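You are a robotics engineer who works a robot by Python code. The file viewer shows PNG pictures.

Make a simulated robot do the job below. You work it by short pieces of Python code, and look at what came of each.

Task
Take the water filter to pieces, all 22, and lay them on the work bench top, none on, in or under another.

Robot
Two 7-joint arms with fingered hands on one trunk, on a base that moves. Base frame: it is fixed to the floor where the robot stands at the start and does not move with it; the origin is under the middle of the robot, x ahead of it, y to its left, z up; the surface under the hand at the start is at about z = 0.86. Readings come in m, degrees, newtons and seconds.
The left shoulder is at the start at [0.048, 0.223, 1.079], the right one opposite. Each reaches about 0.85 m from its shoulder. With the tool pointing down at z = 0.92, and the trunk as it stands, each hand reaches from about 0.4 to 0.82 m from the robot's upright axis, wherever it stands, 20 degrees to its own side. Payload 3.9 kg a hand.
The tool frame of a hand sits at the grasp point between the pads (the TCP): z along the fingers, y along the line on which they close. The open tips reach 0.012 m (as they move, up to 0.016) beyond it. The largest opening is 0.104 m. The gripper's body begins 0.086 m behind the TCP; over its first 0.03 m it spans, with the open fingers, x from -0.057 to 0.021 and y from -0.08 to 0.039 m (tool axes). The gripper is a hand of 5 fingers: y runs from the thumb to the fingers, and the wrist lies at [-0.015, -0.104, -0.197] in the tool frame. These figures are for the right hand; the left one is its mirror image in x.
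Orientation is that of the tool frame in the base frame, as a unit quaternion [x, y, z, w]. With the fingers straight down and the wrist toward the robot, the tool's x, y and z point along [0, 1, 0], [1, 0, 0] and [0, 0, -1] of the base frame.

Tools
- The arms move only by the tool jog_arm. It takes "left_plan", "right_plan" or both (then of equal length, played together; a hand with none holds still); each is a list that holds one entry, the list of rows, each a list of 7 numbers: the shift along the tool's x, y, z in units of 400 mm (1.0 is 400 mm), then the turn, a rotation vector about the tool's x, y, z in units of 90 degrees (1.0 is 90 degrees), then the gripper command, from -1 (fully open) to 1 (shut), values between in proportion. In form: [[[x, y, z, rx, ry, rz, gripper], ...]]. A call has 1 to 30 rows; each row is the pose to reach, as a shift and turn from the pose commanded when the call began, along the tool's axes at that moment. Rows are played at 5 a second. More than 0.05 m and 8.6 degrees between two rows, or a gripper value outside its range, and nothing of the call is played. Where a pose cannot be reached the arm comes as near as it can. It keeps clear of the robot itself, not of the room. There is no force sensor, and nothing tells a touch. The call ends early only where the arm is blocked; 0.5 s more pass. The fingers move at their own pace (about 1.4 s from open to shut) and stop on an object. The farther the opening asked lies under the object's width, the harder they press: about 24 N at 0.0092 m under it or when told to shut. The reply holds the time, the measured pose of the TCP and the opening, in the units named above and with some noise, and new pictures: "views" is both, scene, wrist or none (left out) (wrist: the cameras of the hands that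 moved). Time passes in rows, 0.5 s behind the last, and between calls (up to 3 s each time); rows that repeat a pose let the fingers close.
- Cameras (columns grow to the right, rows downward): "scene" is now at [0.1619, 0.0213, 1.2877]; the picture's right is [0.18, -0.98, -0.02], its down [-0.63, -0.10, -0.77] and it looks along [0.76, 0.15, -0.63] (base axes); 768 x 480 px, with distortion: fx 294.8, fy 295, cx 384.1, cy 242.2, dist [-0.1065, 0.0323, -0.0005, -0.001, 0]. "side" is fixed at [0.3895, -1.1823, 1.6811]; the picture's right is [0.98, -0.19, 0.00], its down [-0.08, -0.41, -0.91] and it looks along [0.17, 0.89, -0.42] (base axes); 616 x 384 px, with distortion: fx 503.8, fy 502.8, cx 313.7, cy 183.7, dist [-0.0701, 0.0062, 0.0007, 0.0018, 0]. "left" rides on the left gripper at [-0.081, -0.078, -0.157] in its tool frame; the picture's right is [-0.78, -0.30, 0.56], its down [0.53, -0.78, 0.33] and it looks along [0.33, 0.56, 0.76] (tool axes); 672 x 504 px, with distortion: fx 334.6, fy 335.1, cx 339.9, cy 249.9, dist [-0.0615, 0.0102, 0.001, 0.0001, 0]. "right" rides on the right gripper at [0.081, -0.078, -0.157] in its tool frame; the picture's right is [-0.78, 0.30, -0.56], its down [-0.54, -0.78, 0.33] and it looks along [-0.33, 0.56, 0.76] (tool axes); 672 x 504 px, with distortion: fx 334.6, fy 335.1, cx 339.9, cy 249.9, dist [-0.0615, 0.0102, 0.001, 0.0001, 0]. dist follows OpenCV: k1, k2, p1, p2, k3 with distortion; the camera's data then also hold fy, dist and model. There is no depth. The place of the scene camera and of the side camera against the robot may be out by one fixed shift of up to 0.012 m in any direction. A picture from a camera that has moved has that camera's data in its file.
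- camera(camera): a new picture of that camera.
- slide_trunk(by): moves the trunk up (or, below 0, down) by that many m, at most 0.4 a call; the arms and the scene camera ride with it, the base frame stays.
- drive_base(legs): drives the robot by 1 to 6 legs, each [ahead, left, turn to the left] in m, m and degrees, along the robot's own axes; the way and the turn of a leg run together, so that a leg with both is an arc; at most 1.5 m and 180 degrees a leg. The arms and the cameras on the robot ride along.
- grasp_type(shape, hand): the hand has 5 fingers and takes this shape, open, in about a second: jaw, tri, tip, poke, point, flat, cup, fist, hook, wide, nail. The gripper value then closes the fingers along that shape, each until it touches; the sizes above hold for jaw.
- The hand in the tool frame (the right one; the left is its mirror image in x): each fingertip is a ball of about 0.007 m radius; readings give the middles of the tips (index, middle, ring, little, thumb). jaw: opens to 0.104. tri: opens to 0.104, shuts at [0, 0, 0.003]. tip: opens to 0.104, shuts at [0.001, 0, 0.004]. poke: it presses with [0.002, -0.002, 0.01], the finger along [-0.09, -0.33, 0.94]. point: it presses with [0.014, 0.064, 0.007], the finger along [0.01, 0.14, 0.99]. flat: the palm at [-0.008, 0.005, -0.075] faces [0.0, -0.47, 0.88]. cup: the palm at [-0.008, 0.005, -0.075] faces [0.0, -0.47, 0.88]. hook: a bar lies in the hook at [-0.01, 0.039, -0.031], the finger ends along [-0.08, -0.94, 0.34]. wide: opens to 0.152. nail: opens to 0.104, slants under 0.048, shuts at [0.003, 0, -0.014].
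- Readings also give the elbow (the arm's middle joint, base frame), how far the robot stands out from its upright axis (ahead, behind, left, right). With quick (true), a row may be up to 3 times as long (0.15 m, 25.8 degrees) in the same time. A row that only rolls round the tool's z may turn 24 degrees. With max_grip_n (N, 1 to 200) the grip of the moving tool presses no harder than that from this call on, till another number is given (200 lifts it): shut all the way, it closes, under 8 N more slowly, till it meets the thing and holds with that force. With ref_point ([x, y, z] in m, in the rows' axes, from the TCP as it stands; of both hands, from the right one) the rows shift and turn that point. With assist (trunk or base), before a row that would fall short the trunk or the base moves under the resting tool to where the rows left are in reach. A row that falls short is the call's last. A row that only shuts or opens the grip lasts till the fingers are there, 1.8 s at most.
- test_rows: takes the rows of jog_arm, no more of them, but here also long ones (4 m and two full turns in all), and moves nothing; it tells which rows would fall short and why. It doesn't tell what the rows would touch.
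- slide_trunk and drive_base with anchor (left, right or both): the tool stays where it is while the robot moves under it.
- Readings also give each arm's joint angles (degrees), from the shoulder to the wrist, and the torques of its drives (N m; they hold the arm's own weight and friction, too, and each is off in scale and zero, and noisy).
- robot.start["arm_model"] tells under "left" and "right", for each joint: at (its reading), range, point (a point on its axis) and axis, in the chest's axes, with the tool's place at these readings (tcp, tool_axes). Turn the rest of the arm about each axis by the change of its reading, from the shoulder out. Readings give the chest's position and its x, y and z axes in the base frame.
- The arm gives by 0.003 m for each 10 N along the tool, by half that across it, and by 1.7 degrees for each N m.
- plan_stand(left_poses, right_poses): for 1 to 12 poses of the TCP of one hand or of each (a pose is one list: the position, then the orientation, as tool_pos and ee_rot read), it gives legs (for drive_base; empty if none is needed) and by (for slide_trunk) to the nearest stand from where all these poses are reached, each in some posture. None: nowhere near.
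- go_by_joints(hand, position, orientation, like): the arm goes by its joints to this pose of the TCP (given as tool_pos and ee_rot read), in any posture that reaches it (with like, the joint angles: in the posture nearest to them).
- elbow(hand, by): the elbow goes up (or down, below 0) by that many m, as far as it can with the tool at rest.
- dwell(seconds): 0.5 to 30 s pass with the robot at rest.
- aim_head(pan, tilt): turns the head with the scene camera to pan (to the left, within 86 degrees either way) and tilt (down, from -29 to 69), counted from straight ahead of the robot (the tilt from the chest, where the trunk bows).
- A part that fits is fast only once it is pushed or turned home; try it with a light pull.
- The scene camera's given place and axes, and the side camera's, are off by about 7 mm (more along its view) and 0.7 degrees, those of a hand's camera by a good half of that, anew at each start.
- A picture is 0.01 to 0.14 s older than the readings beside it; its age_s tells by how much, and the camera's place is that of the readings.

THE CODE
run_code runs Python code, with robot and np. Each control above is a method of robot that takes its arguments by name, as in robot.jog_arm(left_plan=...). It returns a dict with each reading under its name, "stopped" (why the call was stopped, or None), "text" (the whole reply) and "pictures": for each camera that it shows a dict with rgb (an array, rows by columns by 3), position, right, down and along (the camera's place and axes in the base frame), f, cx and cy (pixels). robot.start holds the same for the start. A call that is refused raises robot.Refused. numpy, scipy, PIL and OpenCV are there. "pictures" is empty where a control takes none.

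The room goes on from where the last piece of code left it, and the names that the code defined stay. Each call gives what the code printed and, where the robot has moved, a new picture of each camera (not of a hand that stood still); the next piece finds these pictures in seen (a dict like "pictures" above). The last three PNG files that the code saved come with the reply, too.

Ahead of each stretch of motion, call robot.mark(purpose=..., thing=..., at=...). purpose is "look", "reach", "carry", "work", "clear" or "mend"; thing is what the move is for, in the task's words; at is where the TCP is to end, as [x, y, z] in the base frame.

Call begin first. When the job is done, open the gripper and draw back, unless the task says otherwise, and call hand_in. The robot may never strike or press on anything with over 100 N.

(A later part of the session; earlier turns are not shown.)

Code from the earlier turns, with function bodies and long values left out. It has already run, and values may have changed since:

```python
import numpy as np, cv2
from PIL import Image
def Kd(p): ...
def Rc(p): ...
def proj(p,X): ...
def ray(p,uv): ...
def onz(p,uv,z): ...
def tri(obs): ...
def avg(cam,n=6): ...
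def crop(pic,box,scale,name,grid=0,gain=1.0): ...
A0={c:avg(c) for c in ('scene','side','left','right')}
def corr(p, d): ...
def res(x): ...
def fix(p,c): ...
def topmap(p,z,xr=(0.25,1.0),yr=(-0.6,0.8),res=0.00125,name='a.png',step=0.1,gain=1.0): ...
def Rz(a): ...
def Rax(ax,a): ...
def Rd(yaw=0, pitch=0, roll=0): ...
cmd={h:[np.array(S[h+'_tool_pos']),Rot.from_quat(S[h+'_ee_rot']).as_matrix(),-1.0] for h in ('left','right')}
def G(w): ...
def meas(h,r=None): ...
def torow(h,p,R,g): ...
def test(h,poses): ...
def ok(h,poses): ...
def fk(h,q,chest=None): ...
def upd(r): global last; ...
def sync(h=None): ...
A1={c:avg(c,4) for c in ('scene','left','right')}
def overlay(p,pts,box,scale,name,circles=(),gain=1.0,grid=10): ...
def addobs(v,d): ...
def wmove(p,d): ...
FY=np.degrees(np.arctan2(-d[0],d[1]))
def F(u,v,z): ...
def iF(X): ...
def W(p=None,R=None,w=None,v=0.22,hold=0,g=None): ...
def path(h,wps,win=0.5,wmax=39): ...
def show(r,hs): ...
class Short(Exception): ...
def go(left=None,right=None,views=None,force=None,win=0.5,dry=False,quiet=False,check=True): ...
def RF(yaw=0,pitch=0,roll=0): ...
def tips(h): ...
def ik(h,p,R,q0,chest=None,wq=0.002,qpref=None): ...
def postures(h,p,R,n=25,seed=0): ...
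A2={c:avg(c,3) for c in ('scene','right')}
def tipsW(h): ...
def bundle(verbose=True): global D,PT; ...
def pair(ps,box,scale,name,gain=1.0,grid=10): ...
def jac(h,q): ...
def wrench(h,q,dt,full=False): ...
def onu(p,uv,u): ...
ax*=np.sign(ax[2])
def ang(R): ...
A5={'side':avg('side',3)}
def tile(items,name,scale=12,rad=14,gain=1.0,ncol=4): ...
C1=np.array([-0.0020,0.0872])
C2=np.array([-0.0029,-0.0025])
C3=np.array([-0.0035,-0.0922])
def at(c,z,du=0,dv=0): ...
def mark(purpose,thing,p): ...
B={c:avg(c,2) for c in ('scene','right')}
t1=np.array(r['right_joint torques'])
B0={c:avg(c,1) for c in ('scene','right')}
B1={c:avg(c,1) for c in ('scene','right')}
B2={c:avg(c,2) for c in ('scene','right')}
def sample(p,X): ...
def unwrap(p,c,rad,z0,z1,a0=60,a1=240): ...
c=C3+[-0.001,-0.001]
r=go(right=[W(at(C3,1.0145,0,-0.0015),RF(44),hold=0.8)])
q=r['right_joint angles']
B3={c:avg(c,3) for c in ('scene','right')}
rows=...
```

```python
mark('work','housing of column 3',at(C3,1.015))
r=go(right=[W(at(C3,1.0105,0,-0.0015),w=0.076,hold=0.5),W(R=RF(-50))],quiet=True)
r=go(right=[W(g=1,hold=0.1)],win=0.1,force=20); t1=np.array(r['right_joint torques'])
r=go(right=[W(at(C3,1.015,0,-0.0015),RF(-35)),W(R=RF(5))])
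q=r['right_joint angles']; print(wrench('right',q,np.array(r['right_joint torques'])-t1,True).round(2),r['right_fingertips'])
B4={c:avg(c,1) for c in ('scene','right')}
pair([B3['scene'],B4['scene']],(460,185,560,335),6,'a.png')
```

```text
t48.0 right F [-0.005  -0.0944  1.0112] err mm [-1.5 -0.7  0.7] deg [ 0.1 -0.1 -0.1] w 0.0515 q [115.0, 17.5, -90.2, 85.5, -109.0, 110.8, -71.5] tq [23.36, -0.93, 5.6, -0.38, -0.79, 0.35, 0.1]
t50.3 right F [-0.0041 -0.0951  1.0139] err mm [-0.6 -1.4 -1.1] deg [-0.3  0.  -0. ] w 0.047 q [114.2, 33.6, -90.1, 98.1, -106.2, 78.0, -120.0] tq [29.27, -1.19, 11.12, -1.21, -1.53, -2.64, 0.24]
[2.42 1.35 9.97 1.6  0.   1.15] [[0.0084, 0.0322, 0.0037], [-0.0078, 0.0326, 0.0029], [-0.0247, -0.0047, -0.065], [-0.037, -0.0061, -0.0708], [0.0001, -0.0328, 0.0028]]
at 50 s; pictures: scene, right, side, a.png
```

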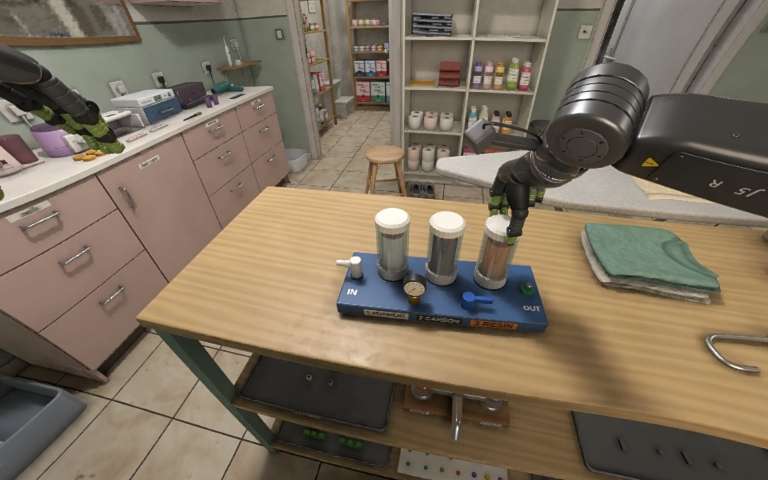

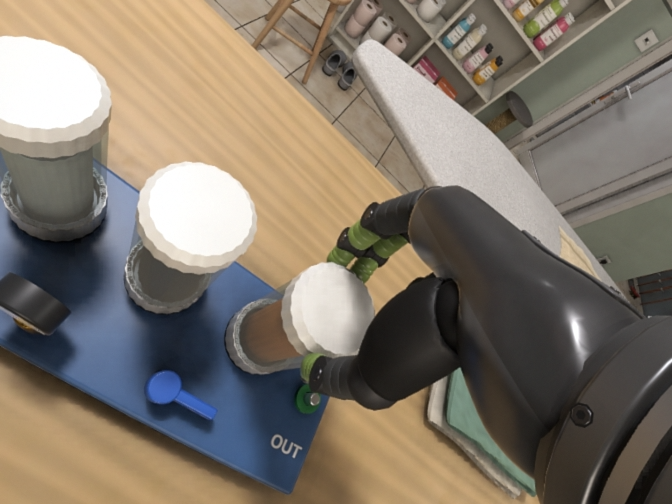

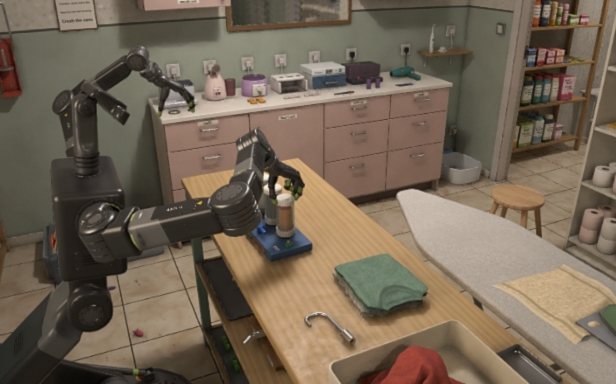

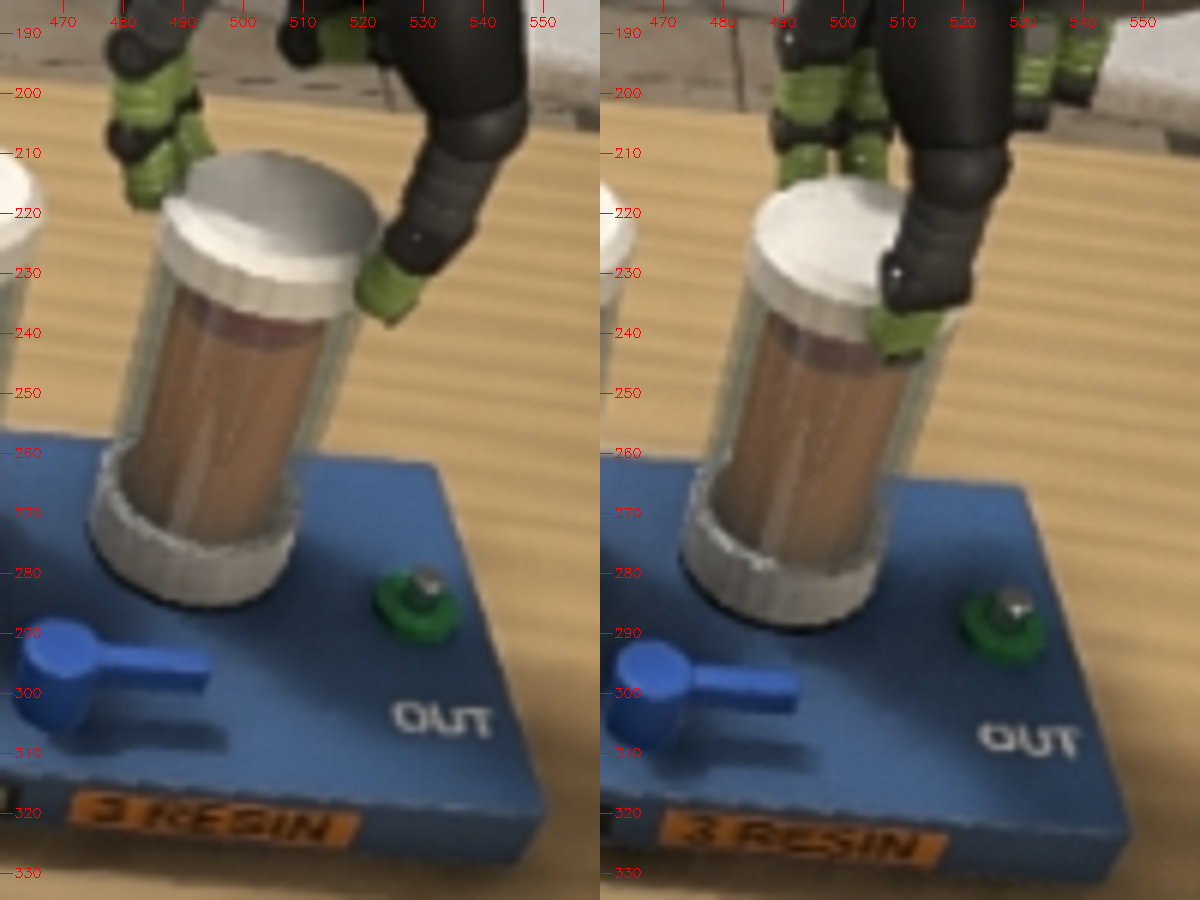

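```python
r=go(right=[W(at(C3,1.018,0,-0.0015),RF(40))])
q=r['right_joint angles']; print(wrench('right',q,np.array(r['right_joint torques'])-t1,True).round(2),r['right_fingertips'])
B5={c:avg(c,2) for c in ('scene','right')}
pair([B4['scene'],B5['scene']],(460,185,560,335),6,'a.png')
pair([B3['right'],B5['right']],(200,220,400,420),3.4,'b.png',grid=20)
```

```text
t52.0 right F [-0.0023 -0.0939  1.0134] err mm [ 1.2 -0.2 -4.6] deg [-0.1  0.1 -0.3] w 0.0464 q [108.2, 37.8, -82.9, 91.8, -89.7, 67.5, -165.2] tq [33.22, -1.17, 13.41, -0.17, 0.32, -3.97, 0.39]
[-3.77 -0.45 15.56  2.22 -0.83  0.27] [[0.0084, 0.0322, 0.0037], [-0.0078, 0.0326, 0.0029], [-0.0247, -0.0047, -0.065], [-0.037, -0.0061, -0.0708], [0.0001, -0.0335, 0.0035]]
at 52 s; pictures: scene, right, side, a.png, b.png
```

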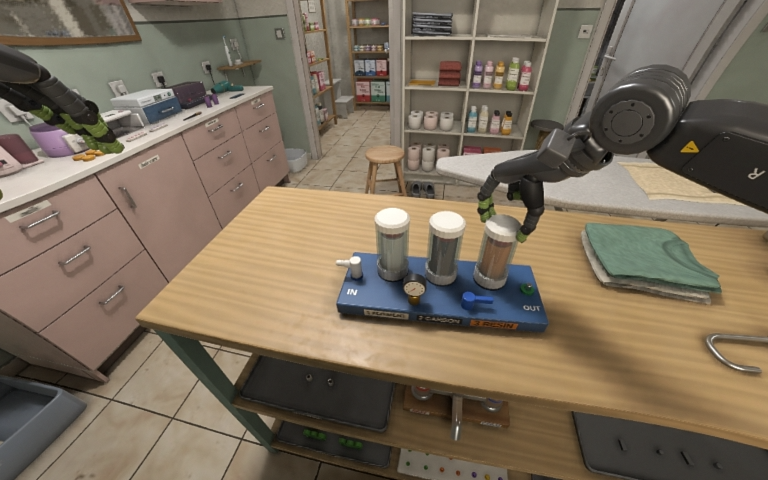

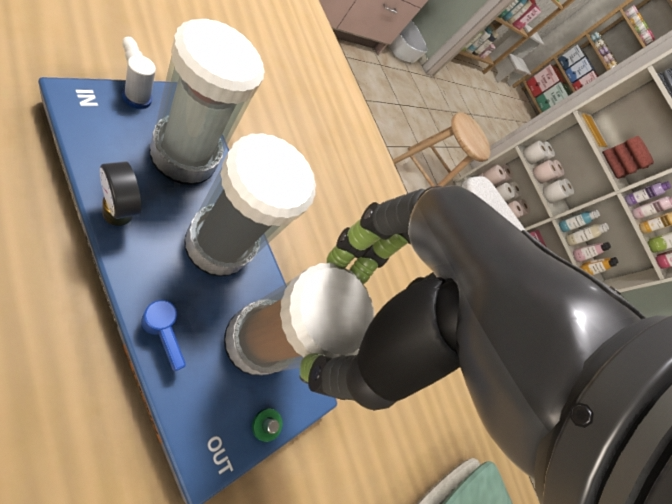

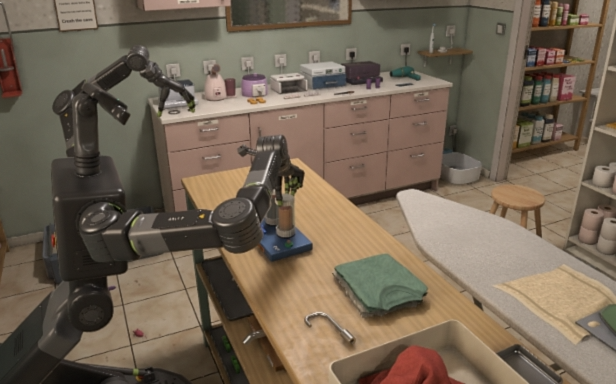

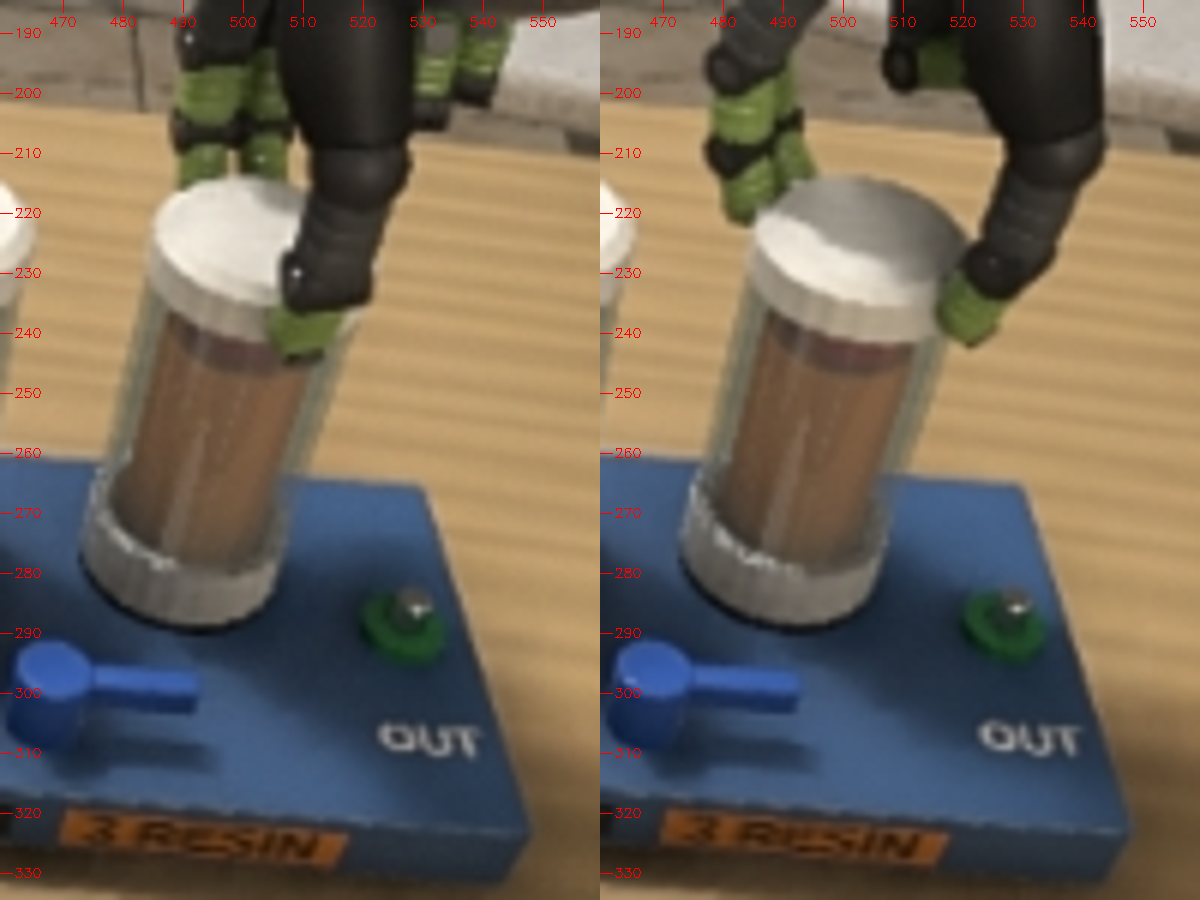

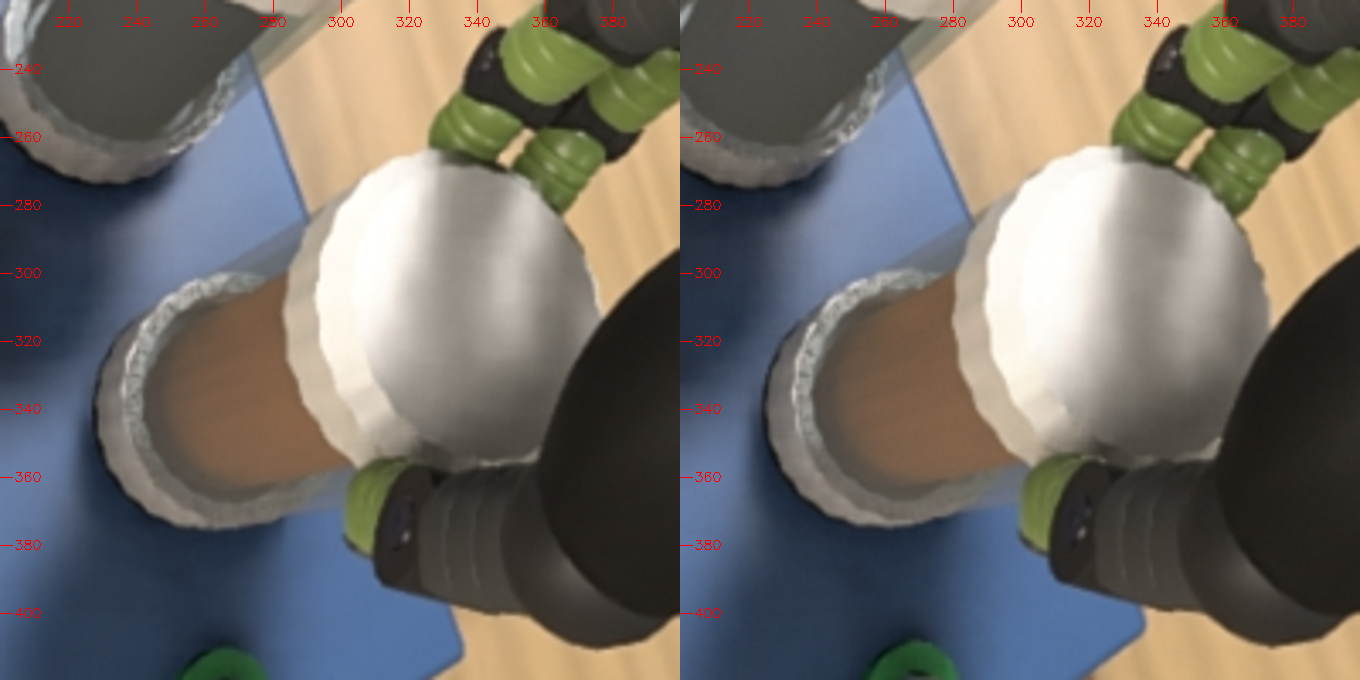

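```python
def profile(p,c,rad,z0,z1,amid=None,half=25):
    C=at(c,0); d=p['position']-C
    a0=np.arctan2(d[1],d[0]) if amid is None else np.radians(amid+FY)
    a=a0+np.radians(np.linspace(-half,half,41)); z=np.arange(z0,z1,0.0001)
    X=np.stack([C[0]+rad*np.cos(a)[None]+0*z[:,None],C[1]+rad*np.sin(a)[None]+0*z[:,None],z[:,None]+0*a[None]],-1)
    return z,sample(dict(p,rgb=p['rgb'].astype(np.float32)),X).mean(1)
def edge(p,c,z0,z1,sign,rad=0.029,**k):
    z,v=profile(p,c,rad,z0,z1,**k); g=np.gradient(cv2.GaussianBlur(v.mean(1)[:,None],(0,0),4)[:,0])*sign
    i=g.argmax(); m=(g>0.5*g[i])&(abs(z-z[i])<0.003); return (z[m]*g[m]).sum()/g[m].sum()
N={c_:avg(c_,5) for c_ in ('scene','side')}
for nm,p in (('A1',A1['scene']),('A2',A2['scene']),('B3',B3['scene']),('B4',B4['scene']),('now',N['scene'])):
    p=fix(p,'scene')
    print(nm,[round(1000*edge(p,c_,0.993,1.004,1,amid=150,half=12),1) for c_ in (C1,C2,C3)],[round(1000*edge(p,c_,0.887,0.897,1,half=20),1) for c_ in (C1,C2,C3)])
pair([A5['side'],N['side']],(255,180,315,250),11,'a.png')
```

```text
A1 [np.float64(999.3), np.float64(999.6), np.float64(999.7)] [np.float64(893.2), np.float64(893.7), np.float64(893.7)]
A2 [np.float64(999.5), np.float64(999.7), np.float64(999.9)] [np.float64(893.3), np.float64(893.6), np.float64(893.7)]
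B3 [np.float64(999.5), np.float64(999.5), np.float64(999.8)] [np.float64(893.2), np.float64(893.3), np.float64(893.4)]
B4 [np.float64(999.6), np.float64(999.7), np.float64(1000.2)] [np.float64(893.6), np.float64(893.5), np.float64(893.8)]
now [np.float64(999.7), np.float64(1000.1), np.float64(1000.9)] [np.float64(893.7), np.float64(894.0), np.float64(894.6)]
at 52 s; pictures: a.png
```

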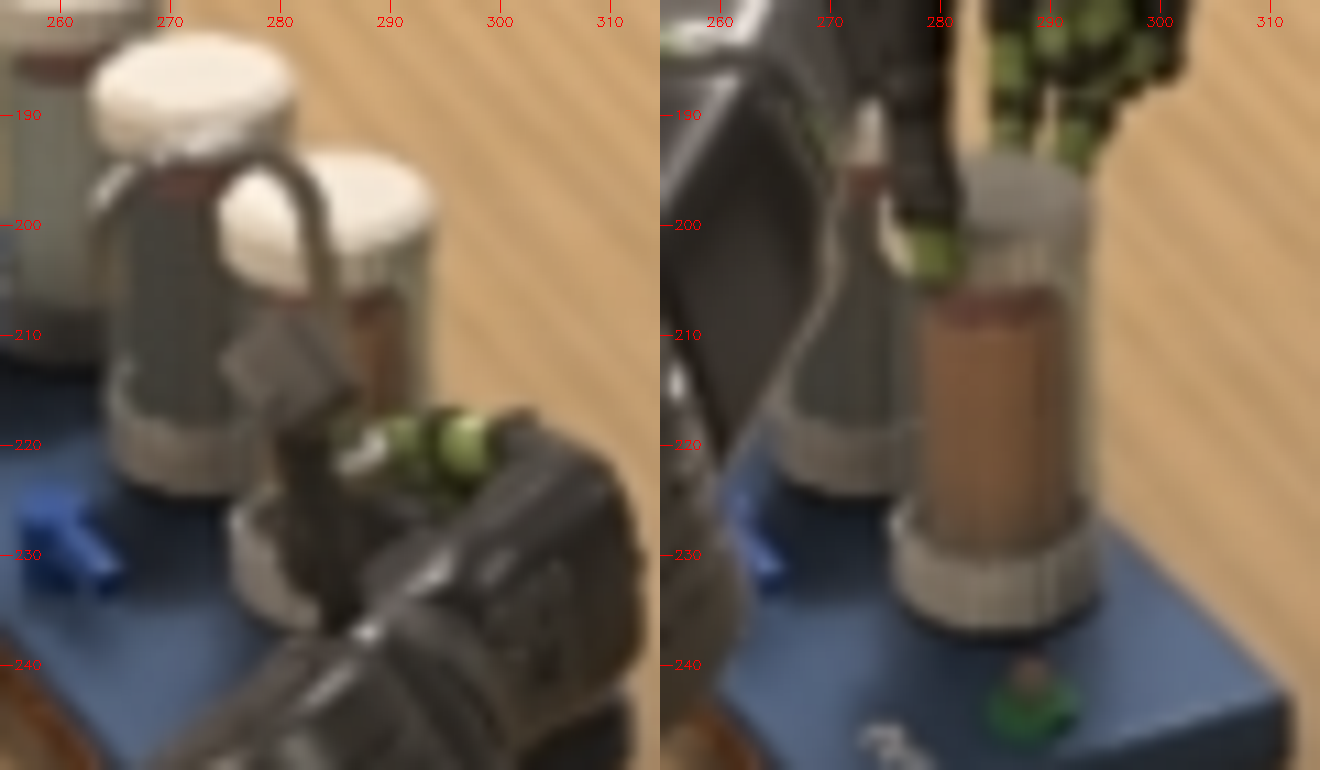

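```python
def play(h,rows,force=None,views=None,quiet=False):
    kw={h+'_plan':[[torow(h,*x) for x in rows]]}
    if force is not None: kw['max_grip_n']=force
    if views: kw['views']=views
    r=upd(robot.jog_arm(**kw)); cmd[h]=list(rows[-1])
    if r['stopped'] or 'short' in r['text']:
        show(r,[h]); print(r['text']); raise Short('stopped')
    if not quiet: show(r,[h])
    return r
def sweep(p,a,b,g,step=19):
    n=max(1,int(np.ceil(abs(b-a)/step+0.6))); w=np.ones(n); w[0]=w[-1]=0.6 if n>2 else 1; s=np.cumsum(w)/w.sum()
    return [(p,RF(a+(b-a)*k),g) for k in s]
def stroke(h,c,a_now,a0,a1,z,dv=0,du=0,pull=0.003,wopen=0.074):
    p=at(c,z,du,dv); rows=[]
    if a_now is not None:
        rows=[(p,RF(a_now),G(wopen))]*2+sweep(p,a_now,a0,G(wopen))
        play(h,rows,quiet=True)
    r=play(h,[(p,RF(a0),1.0)],force=20,quiet=True); z0=meas(h)[0][2]; w0=r[h+'_width']
    s=np.sign(a1-a0); p2=p+[0,0,pull]
    r=play(h,[(p2,RF(a0+6*s),1.0)]+sweep(p2,a0+6*s,a1,1.0))
    zz=np.mean([meas(h)[0][2]]); print('closed at',z0,w0,'rise mm',round(1000*(zz-z0),1))
    return r
mark('work','housing of column 3',at(C3,1.015))
r=stroke('right',C3,40,-55,40,1.0115,dv=-0.0015,pull=0.004)
def heights():
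    p=fix(avg('scene',4),'scene')
    print([float(round(1000*edge(p,c_,0.993,1.008,1,amid=165,half=12),1)) for c_ in (C1,C2,C3)],[float(round(1000*edge(p,c_,0.887,0.902,1,half=20),1)) for c_ in (C1,C2,C3)]); return p
p=heights(); crop(p,(420,185,560,335),6,'a.png')
```

```text
t57.6 right F [-0.0017 -0.0958  1.0128] err mm [ 1.8 -2.1 -2.7] deg [ 0.  -0.3  0.1] w 0.0477 q [114.1, 38.2, -91.1, 91.9, -85.2, 62.5, -165.9] tq [25.6, -1.49, 9.71, 0.01, 0.71, -2.15, 0.16]
closed at 1.0123 0.0508 rise mm 0.5
[999.5, 999.8, 1001.2] [893.7, 893.7, 895.0]
at 58 s; pictures: scene, side, a.png
```

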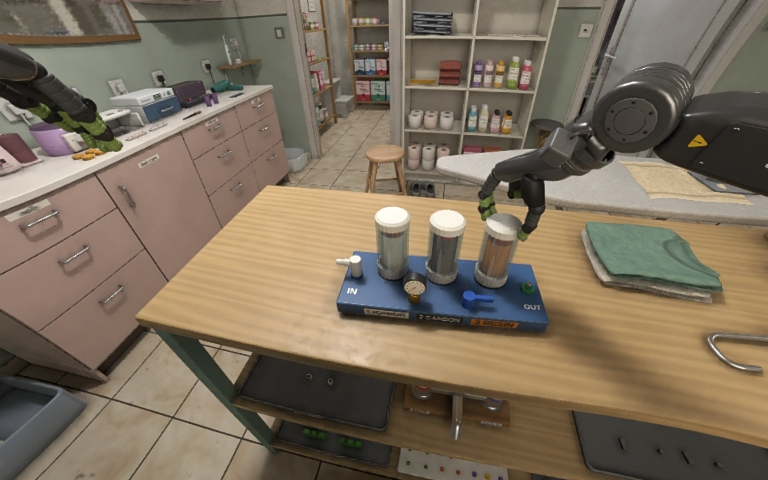

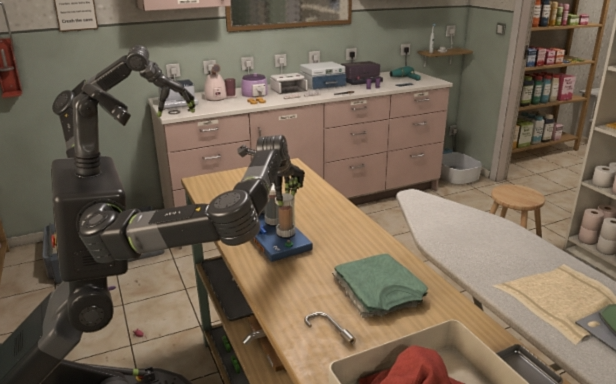

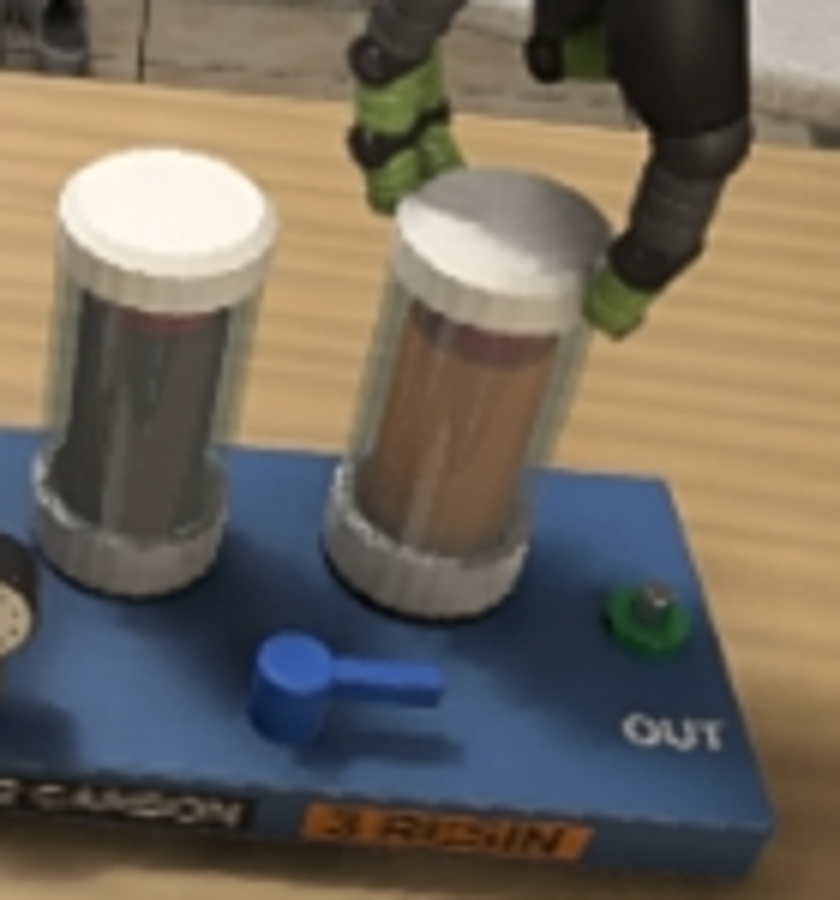

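```python
def rise(k):
    p=fix(avg('scene',3),'scene'); return 1000*(edge(p,k,0.887,0.902,1,half=20)-0.8937),p
turned=229
for i in range(2):
    r=stroke('right',C3,40,-55,40,1.012+0.0005*i,dv=-0.0012,du=-0.0005,pull=0.005); turned+=95
    z,p=rise(C3); ez=1000*(meas('right')[0][2]-cmd['right'][0][2]); print('turned',turned,'rise',round(z,1),'ez',round(ez,1))
    if z>turned/360*2+1.5: break
crop(p,(420,185,560,335),6,'a.png')
```

```text
t64.2 right F [-0.0037 -0.0954  1.0136] err mm [ 0.3 -2.  -3.4] deg [ 0.1 -0.  -0.2] w 0.047 q [114.8, 38.1, -93.0, 91.9, -84.3, 61.4, -165.8] tq [29.16, -1.95, 11.33, -1.07, 0.19, -3.7, 0.39]
closed at 1.0114 0.0486 rise mm 2.2
turned 324 rise 2.4 ez -3.4
t69.9 right F [-0.0022 -0.0954  1.0158] err mm [ 1.8 -2.  -1.7] deg [-0.1 -0.2  0.1] w 0.0469 q [115.0, 38.2, -92.2, 92.0, -84.6, 62.2, -165.8] tq [29.21, -1.52, 11.53, -0.28, 0.85, -2.6, 0.25]
closed at 1.013 0.0489 rise mm 2.8
turned 419 rise 2.0 ez -1.7
at 70 s; pictures: scene, side, a.png
```

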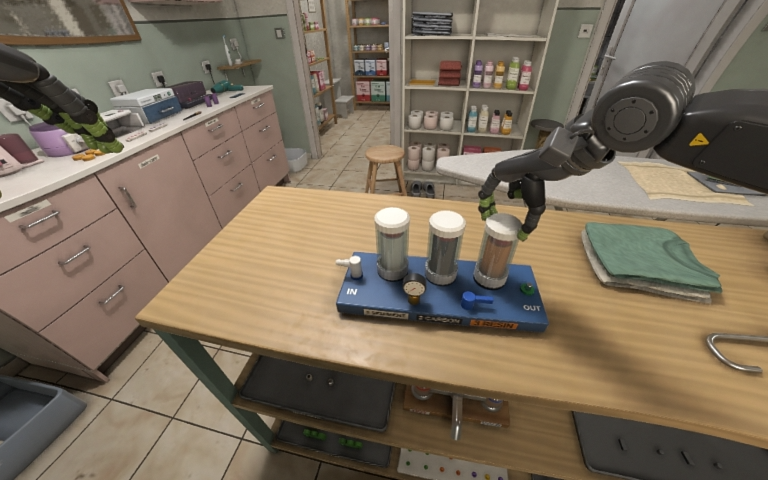

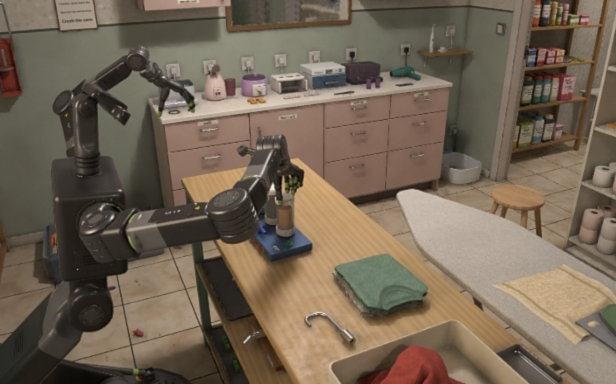

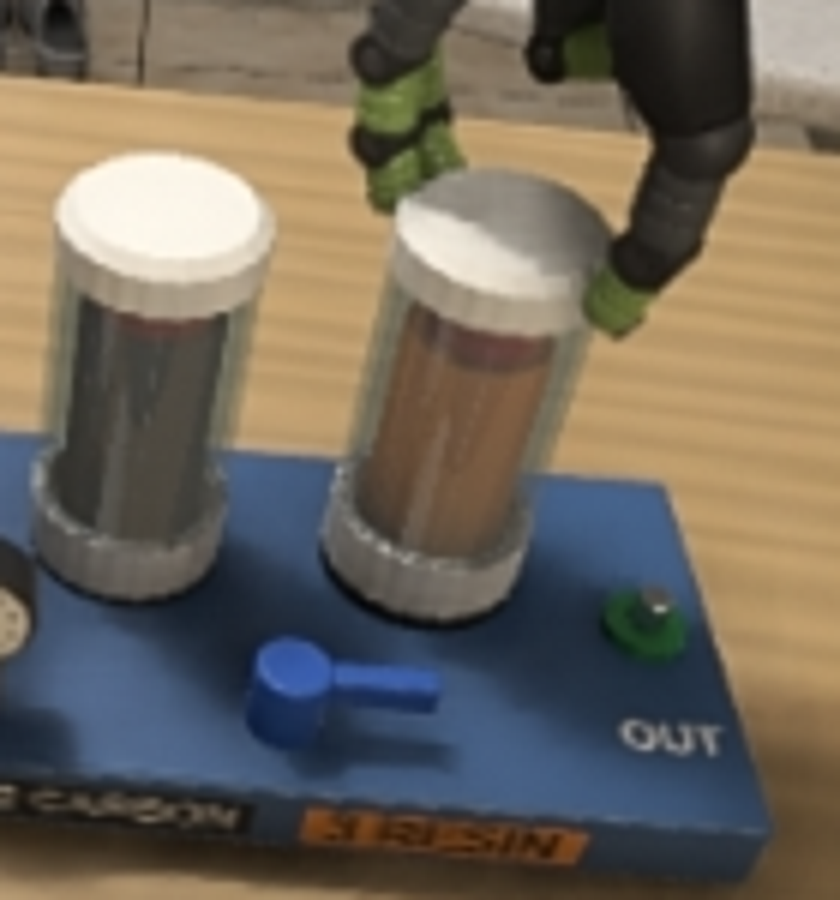

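```python
p=heights()
for i in range(3):
    r=stroke('right',C3,40,-55,40,1.013+0.0005*i,dv=-0.0008,du=-0.001,pull=0.005); turned+=95
    print('turned',turned); p=heights()
    if r['right_joint torques'][0]<25 : break
crop(p,(420,185,560,335),6,'a.png')
```

```text
[999.5, 999.4, 1002.1] [893.6, 893.6, 895.7]
t75.8 right F [-0.0057 -0.0943  1.0154] err mm [-1.2 -1.3 -2.6] deg [ 0.   0.1 -0.3] w 0.0471 q [116.3, 38.3, -92.4, 92.3, -83.7, 62.4, -165.2] tq [27.47, -1.87, 10.82, -0.62, 0.25, -2.65, 0.18]
closed at 1.0132 0.0519 rise mm 2.2
turned 514
[999.4, 999.5, 1003.1] [893.3, 893.4, 896.4]
t81.7 right F [-0.0042 -0.0958  1.0161] err mm [ 0.3 -2.8 -2.4] deg [-0.2 -0.2 -0.1] w 0.0475 q [116.2, 38.2, -93.1, 91.9, -83.6, 61.9, -165.9] tq [28.33, -1.8, 11.64, -0.95, 0.27, -3.1, 0.25]
closed at 1.0157 0.0527 rise mm 0.4
turned 609
[1000.3, 1000.8, 1005.0] [894.7, 894.5, 898.2]
t87.5 right F [-0.003  -0.0953  1.0162] err mm [ 1.5 -2.3 -2.8] deg [0.  0.  0.1] w 0.0473 q [115.6, 37.9, -93.1, 91.7, -83.7, 61.7, -166.0] tq [28.89, -2.03, 11.32, -1.0, 0.48, -3.17, 0.29]
closed at 1.0146 0.0512 rise mm 1.6
turned 704
[1000.0, 1000.1, 1004.8] [894.4, 894.4, 898.3]
at 88 s; pictures: scene, side, a.png
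```

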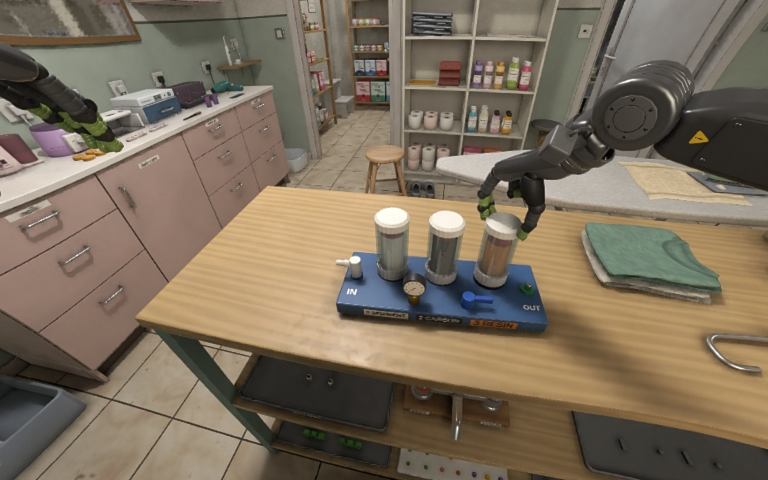

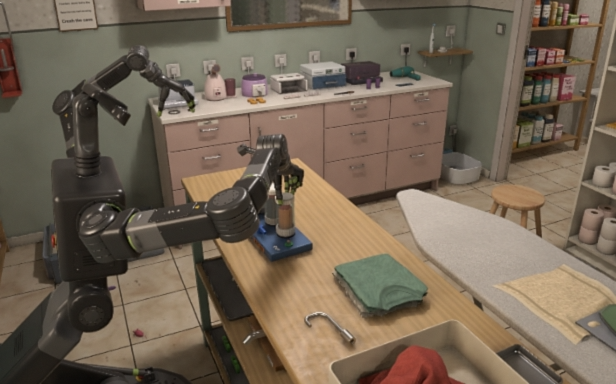

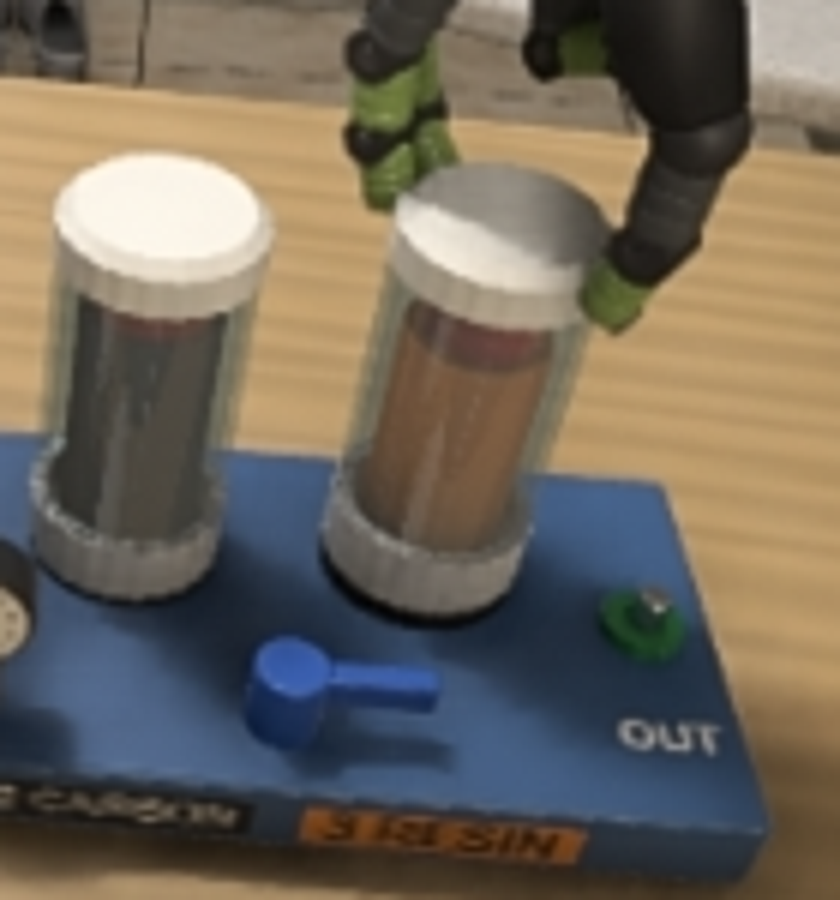

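```python
def hts(k,ref):
    p=fix(avg('scene',3),'scene')
    return 1000*(edge(p,k,0.890,0.912,1,half=20)-edge(p,ref,0.887,0.902,1,half=20)),p
for i in range(3):
    r=stroke('right',C3,40,-55,40,1.0145+0.0005*i,dv=-0.0005,du=-0.001,pull=0.006); turned+=95
    z,p=hts(C3,C2); print('turned',turned,'rise',round(z,1))
    if r['right_joint torques'][0]<25.5 or z>turned/360*2.1+1.5: break
crop(p,(420,185,560,335),6,'a.png')
```

```text
t93.6 right F [-0.0034 -0.096   1.0161] err mm [ 1.1 -3.3 -4.4] deg [-0.1  0.  -0. ] w 0.0467 q [116.1, 38.1, -92.5, 92.0, -83.7, 62.4, -165.7] tq [31.44, -2.55, 12.87, -0.63, 0.51, -3.53, 0.34]
closed at 1.0147 0.0482 rise mm 1.4
turned 799 rise 4.2
t99.1 right F [-0.0038 -0.0933  1.0178] err mm [ 0.7 -0.6 -3.2] deg [-0.1  0.1 -0.4] w 0.0469 q [115.7, 38.0, -93.0, 92.1, -84.1, 62.0, -165.0] tq [26.59, -2.03, 9.44, -0.44, 0.57, -1.54, 0.13]
closed at 1.0156 0.0511 rise mm 2.2
turned 894 rise 4.1
t104.9 right F [-0.0039 -0.0955  1.0175] err mm [ 0.6 -2.8 -4. ] deg [-0.2  0.1 -0.1] w 0.0462 q [114.5, 38.0, -91.6, 91.7, -84.6, 62.6, -165.6] tq [29.67, -1.78, 11.94, -0.94, 0.3, -3.26, 0.21]
closed at 1.015 0.0489 rise mm 2.5
turned 989 rise 3.9
at 105 s; pictures: scene, side, a.png
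```

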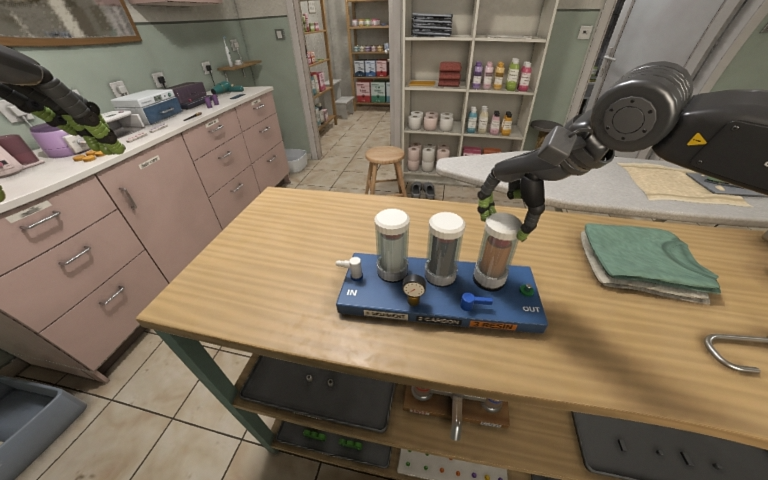

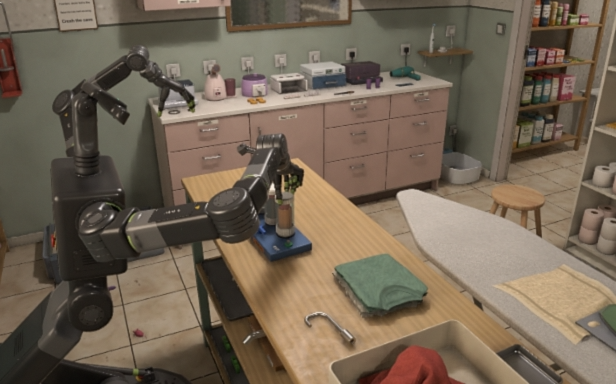

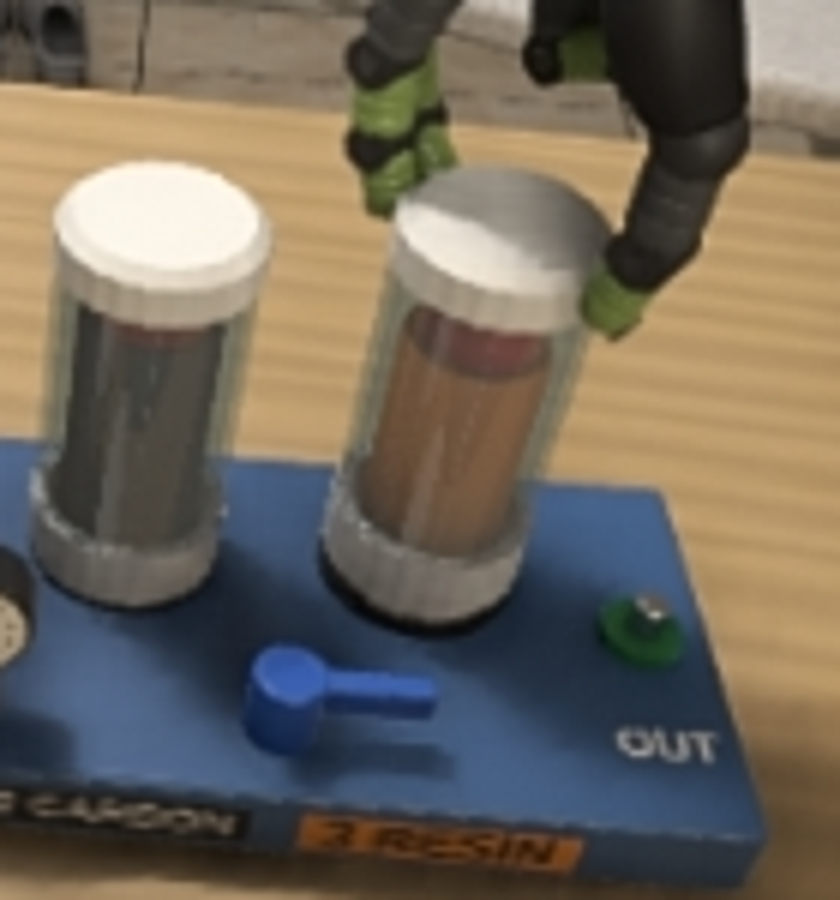

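```python
N={c_:avg(c_,5) for c_ in ('scene','right')}
p=fix(N['scene'],'scene')
print([float(round(1000*edge(p,c_,0.995,1.012,1,amid=165,half=12),1)) for c_ in (C1,C2,C3)])
import matplotlib; matplotlib.use('Agg')
import matplotlib.pyplot as plt
fig,ax=plt.subplots(2,1,figsize=(11,7))
for c_ in (C2,C3):
    z,v=profile(p,c_,0.029,0.88,0.925,half=20); ax[0].plot(z,v.mean(1))
    z,v=profile(p,c_,0.029,0.98,1.03,amid=165,half=12); ax[1].plot(z,v.mean(1))
ax[0].grid();ax[1].grid(); fig.savefig('a.png')
pair([B5['right'],N['right']],(200,220,400,420),3.4,'b.png',grid=20,gain=1.4)
crop(p,(465,255,520,305),18,'c.png',5,1.6)
```

```text
[1010.9, 998.9, 1005.6]
Traceback (most recent call last):
  File "code43", line 5, in <module>
    import matplotlib; matplotlib.use('Agg')
    ^^^^^^^^^^^^^^^^^
ModuleNotFoundError: No module named 'matplotlib'
at 105 s; pictures: none, as the robot has not moved
```

```python
pair([B5['right'],N['right']],(200,220,400,420),3.4,'b.png',grid=20,gain=1.4)
crop(p,(465,255,520,305),18,'c.png',5,1.8)
for c_ in (C2,C3):
    z,v=profile(p,c_,0.029,0.884,0.92,half=20); print(v.mean(1)[::10].round().astype(int))
```

```text
[ 70  69  66  63  56  45  34  32  40  57  74  84  88  90  89  89  89  90  91  92  92  94  94  95  96  96  97 100 103 105 104 102  97  88  79  71  68]
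[ 62  62  61  59  51  40  26  16  10   9  13  20  33  49  64  77  85  89  90  90  90  91  92  93  95  96  98  99  99 100 100 101 102 102 104 106 109]
at 105 s; pictures: b.png, c.png
```

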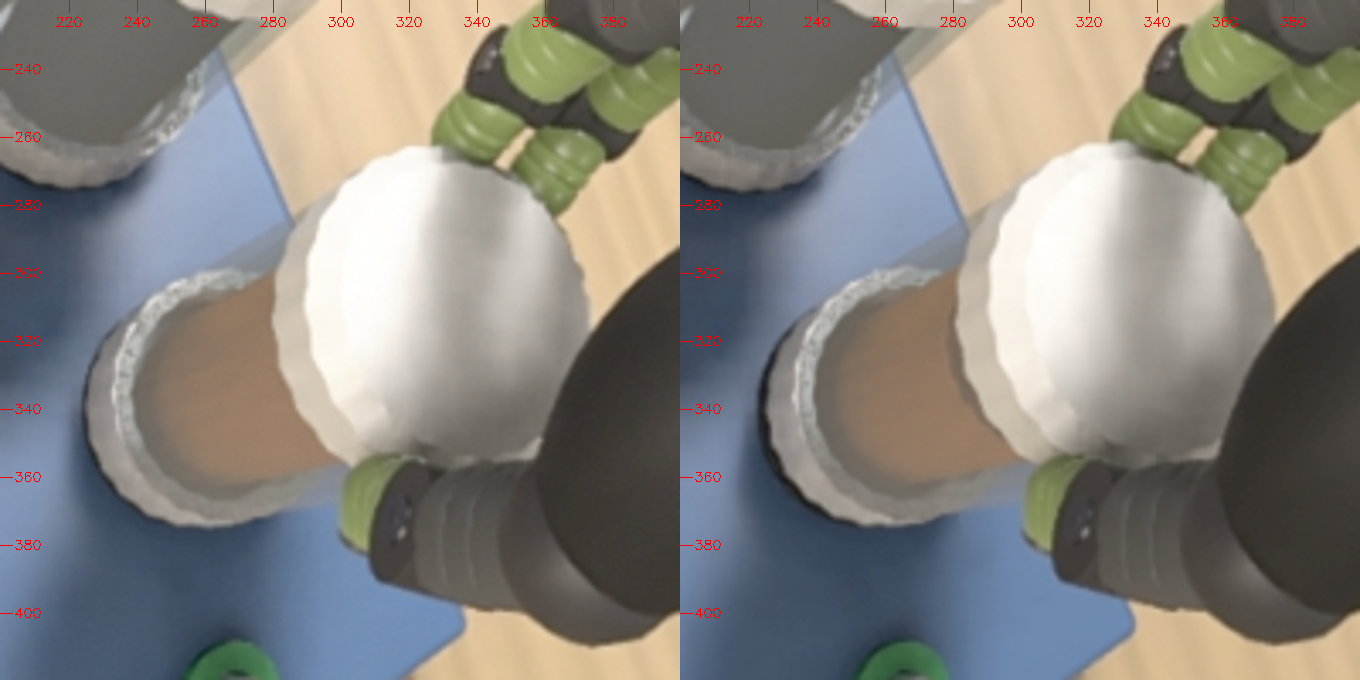

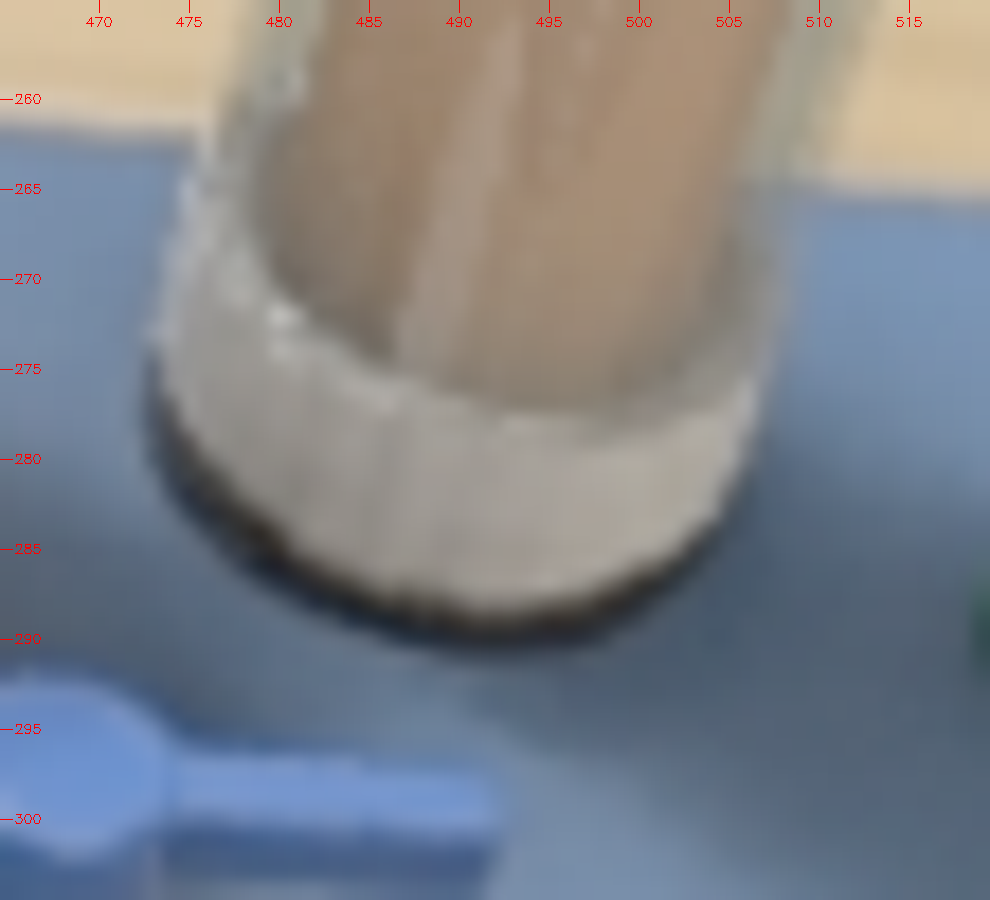

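```python
N['side']=avg('side',6)
def prof2(p,c,z0,z1,amid,half): 
    z,v=profile(p,c,0.029,z0,z1,amid=amid,half=half); return v.mean(1)[::10].round().astype(int)
for nm,p_ in (('A0',A0['side']),('A5',A5['side']),('now',N['side'])):
    p_=fix(p_,'side')
    print(nm,'low',prof2(p_,C3,0.884,0.925,215,12)); print(nm,'cap',prof2(p_,C3,0.99,1.025,245,8))
for nm,p_ in (('A1',A1['scene']),('B5',B5['scene']),('now',N['scene'])):
    p_=fix(p_,'scene')
    for c_ in (C2,C3): print(nm,'collar',prof2(p_,c_,0.886,0.93,130,10))
    for c_ in (C2,C3): print(nm,'back',prof2(p_,c_,1.0,1.035,-15,10))
pair([A5['side'],N['side']],(265,185,305,245),15,'a.png',grid=5)
```

```text
A0 low [37 35 33 31 29 29 30 35 44 56 68 78 85 89 89 89 88 87 87 87 87 88 88 89 89 90 90 89 89 87 85 82 78 75 72 70 70 71 72 72 73 73]
A0 cap [ 79  79  81  83  86  88  91  93  94  96  96  97  98 101 104 107 112 113 116 125 138 150 164 176 181 186 196 205 212 220 223 224 225 226 226]
A5 low [ 69  69  70  70  68  65  62  63  69  78  88  95 100 103 104 103 101  98  93  87  81  76  70  66  63  60  58  56  55  56  57  56  55  54  52  51  50  50  50
  50  51  51]
A5 cap [ 82  81  81  79  78  78  79  80  82  84  87  88  90  91  90  90  91  90  91  96 104 112 121 129 133 137 144 150 154 159 161 162 164 165 166]
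now low [ 39  38  36  33  29  24  20  20  22  29  38  49  61  72  81  89  94  98 101 103 105 105 106 106 107 108 109 109 110 111 111 111 109 107 103  98  92  85  79
  75  72  71]
now cap [ 69  68  68  68  69  69  70  70  69  70  70  70  72  76  80  85  91  95  98 100 101 100  99  98  98  95  89  82  76  70  65  64  68  77  89]
A1 collar [ 83  83  80  72  60  48  40  39  44  53  61  66  69  70  71  72  74  75  77  78  79  79  79  79  81  88 100 117 133 140 137 125 109  94  84  76  69  63  58
  56  56  56  56  56  55]
A1 collar [ 53  53  51  46  38  30  26  31  42  56  66  72  74  75  75  75  76  77  78  78  78  78  78  77  76  76  81  92 104 114 117 113 102  86  72  61  57  55  55
  56  57  57  59  61  62]
A1 back [244 244 244 244 243 243 243 243 243 244 246 247 237 208 175 160 160 165 167 168 167 165 162 160 157 154 153 155 160 163 158 147 133 123 119]
A1 back [236 236 236 237 237 237 237 237 237 238 239 242 237 209 173 153 150 149 150 151 152 157 161 160 156 155 159 160 152 136 125 124 121 110 103]
B5 collar [ 76  77  75  69  61  50  40  36  39  47  55  62  67  70  72  73  74  75  75  76  76  76  76  75  75  78  84  96 112 127 136 137 129 117 107  98  92  86  81
  77  72  69  66  65  63]
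B5 collar [ 56  56  56  54  47  35  25  21  26  38  53  65  72  75  76  77  77  79  81  82  84  86  87  88  89  89  91  95 104 115 126 133 135 129 116  97  77  64  57
  55  54  55  56  58  60]
B5 back [244 244 244 244 243 243 243 243 243 244 246 243 232 209 182 160 154 156 160 164 165 165 165 164 162 160 158 155 153 154 158 162 164 156 139]
B5 back [141 140 139 138 137 136 134 132 129 128 126 122 120 124 136 150 158 155 151 148 147 146 147 150 154 157 156 154 155 159 153 137 124 120 121]
now collar [ 79  77  72  64  54  45  40  42  47  53  58  62  65  67  68  70  71  72  73  73  74  73  73  73  75  82  93 107 119 124 119 109  98  90  84  78  72  67  63
  60  58  57  56  55  55]
now collar [ 56  56  54  48  39  29  21  16  14  13  14  18  26  37  52  66  77  83  85  85  86  86  87  89  91  93  94  95  96  97  98  99 103 108 111 113 115 116 113
 104  89  75  65  61  60]
now back [244 244 243 243 243 243 243 243 243 245 245 241 226 197 169 154 153 156 160 163 165 167 167 166 164 162 159 157 155 155 158 163 165 158 143]
now back [144 142 141 140 138 136 136 137 138 138 138 139 139 139 138 137 136 136 137 142 147 150 150 151 155 159 159 156 157 160 156 142 127 119 119]
at 105 s; pictures: a.png
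```

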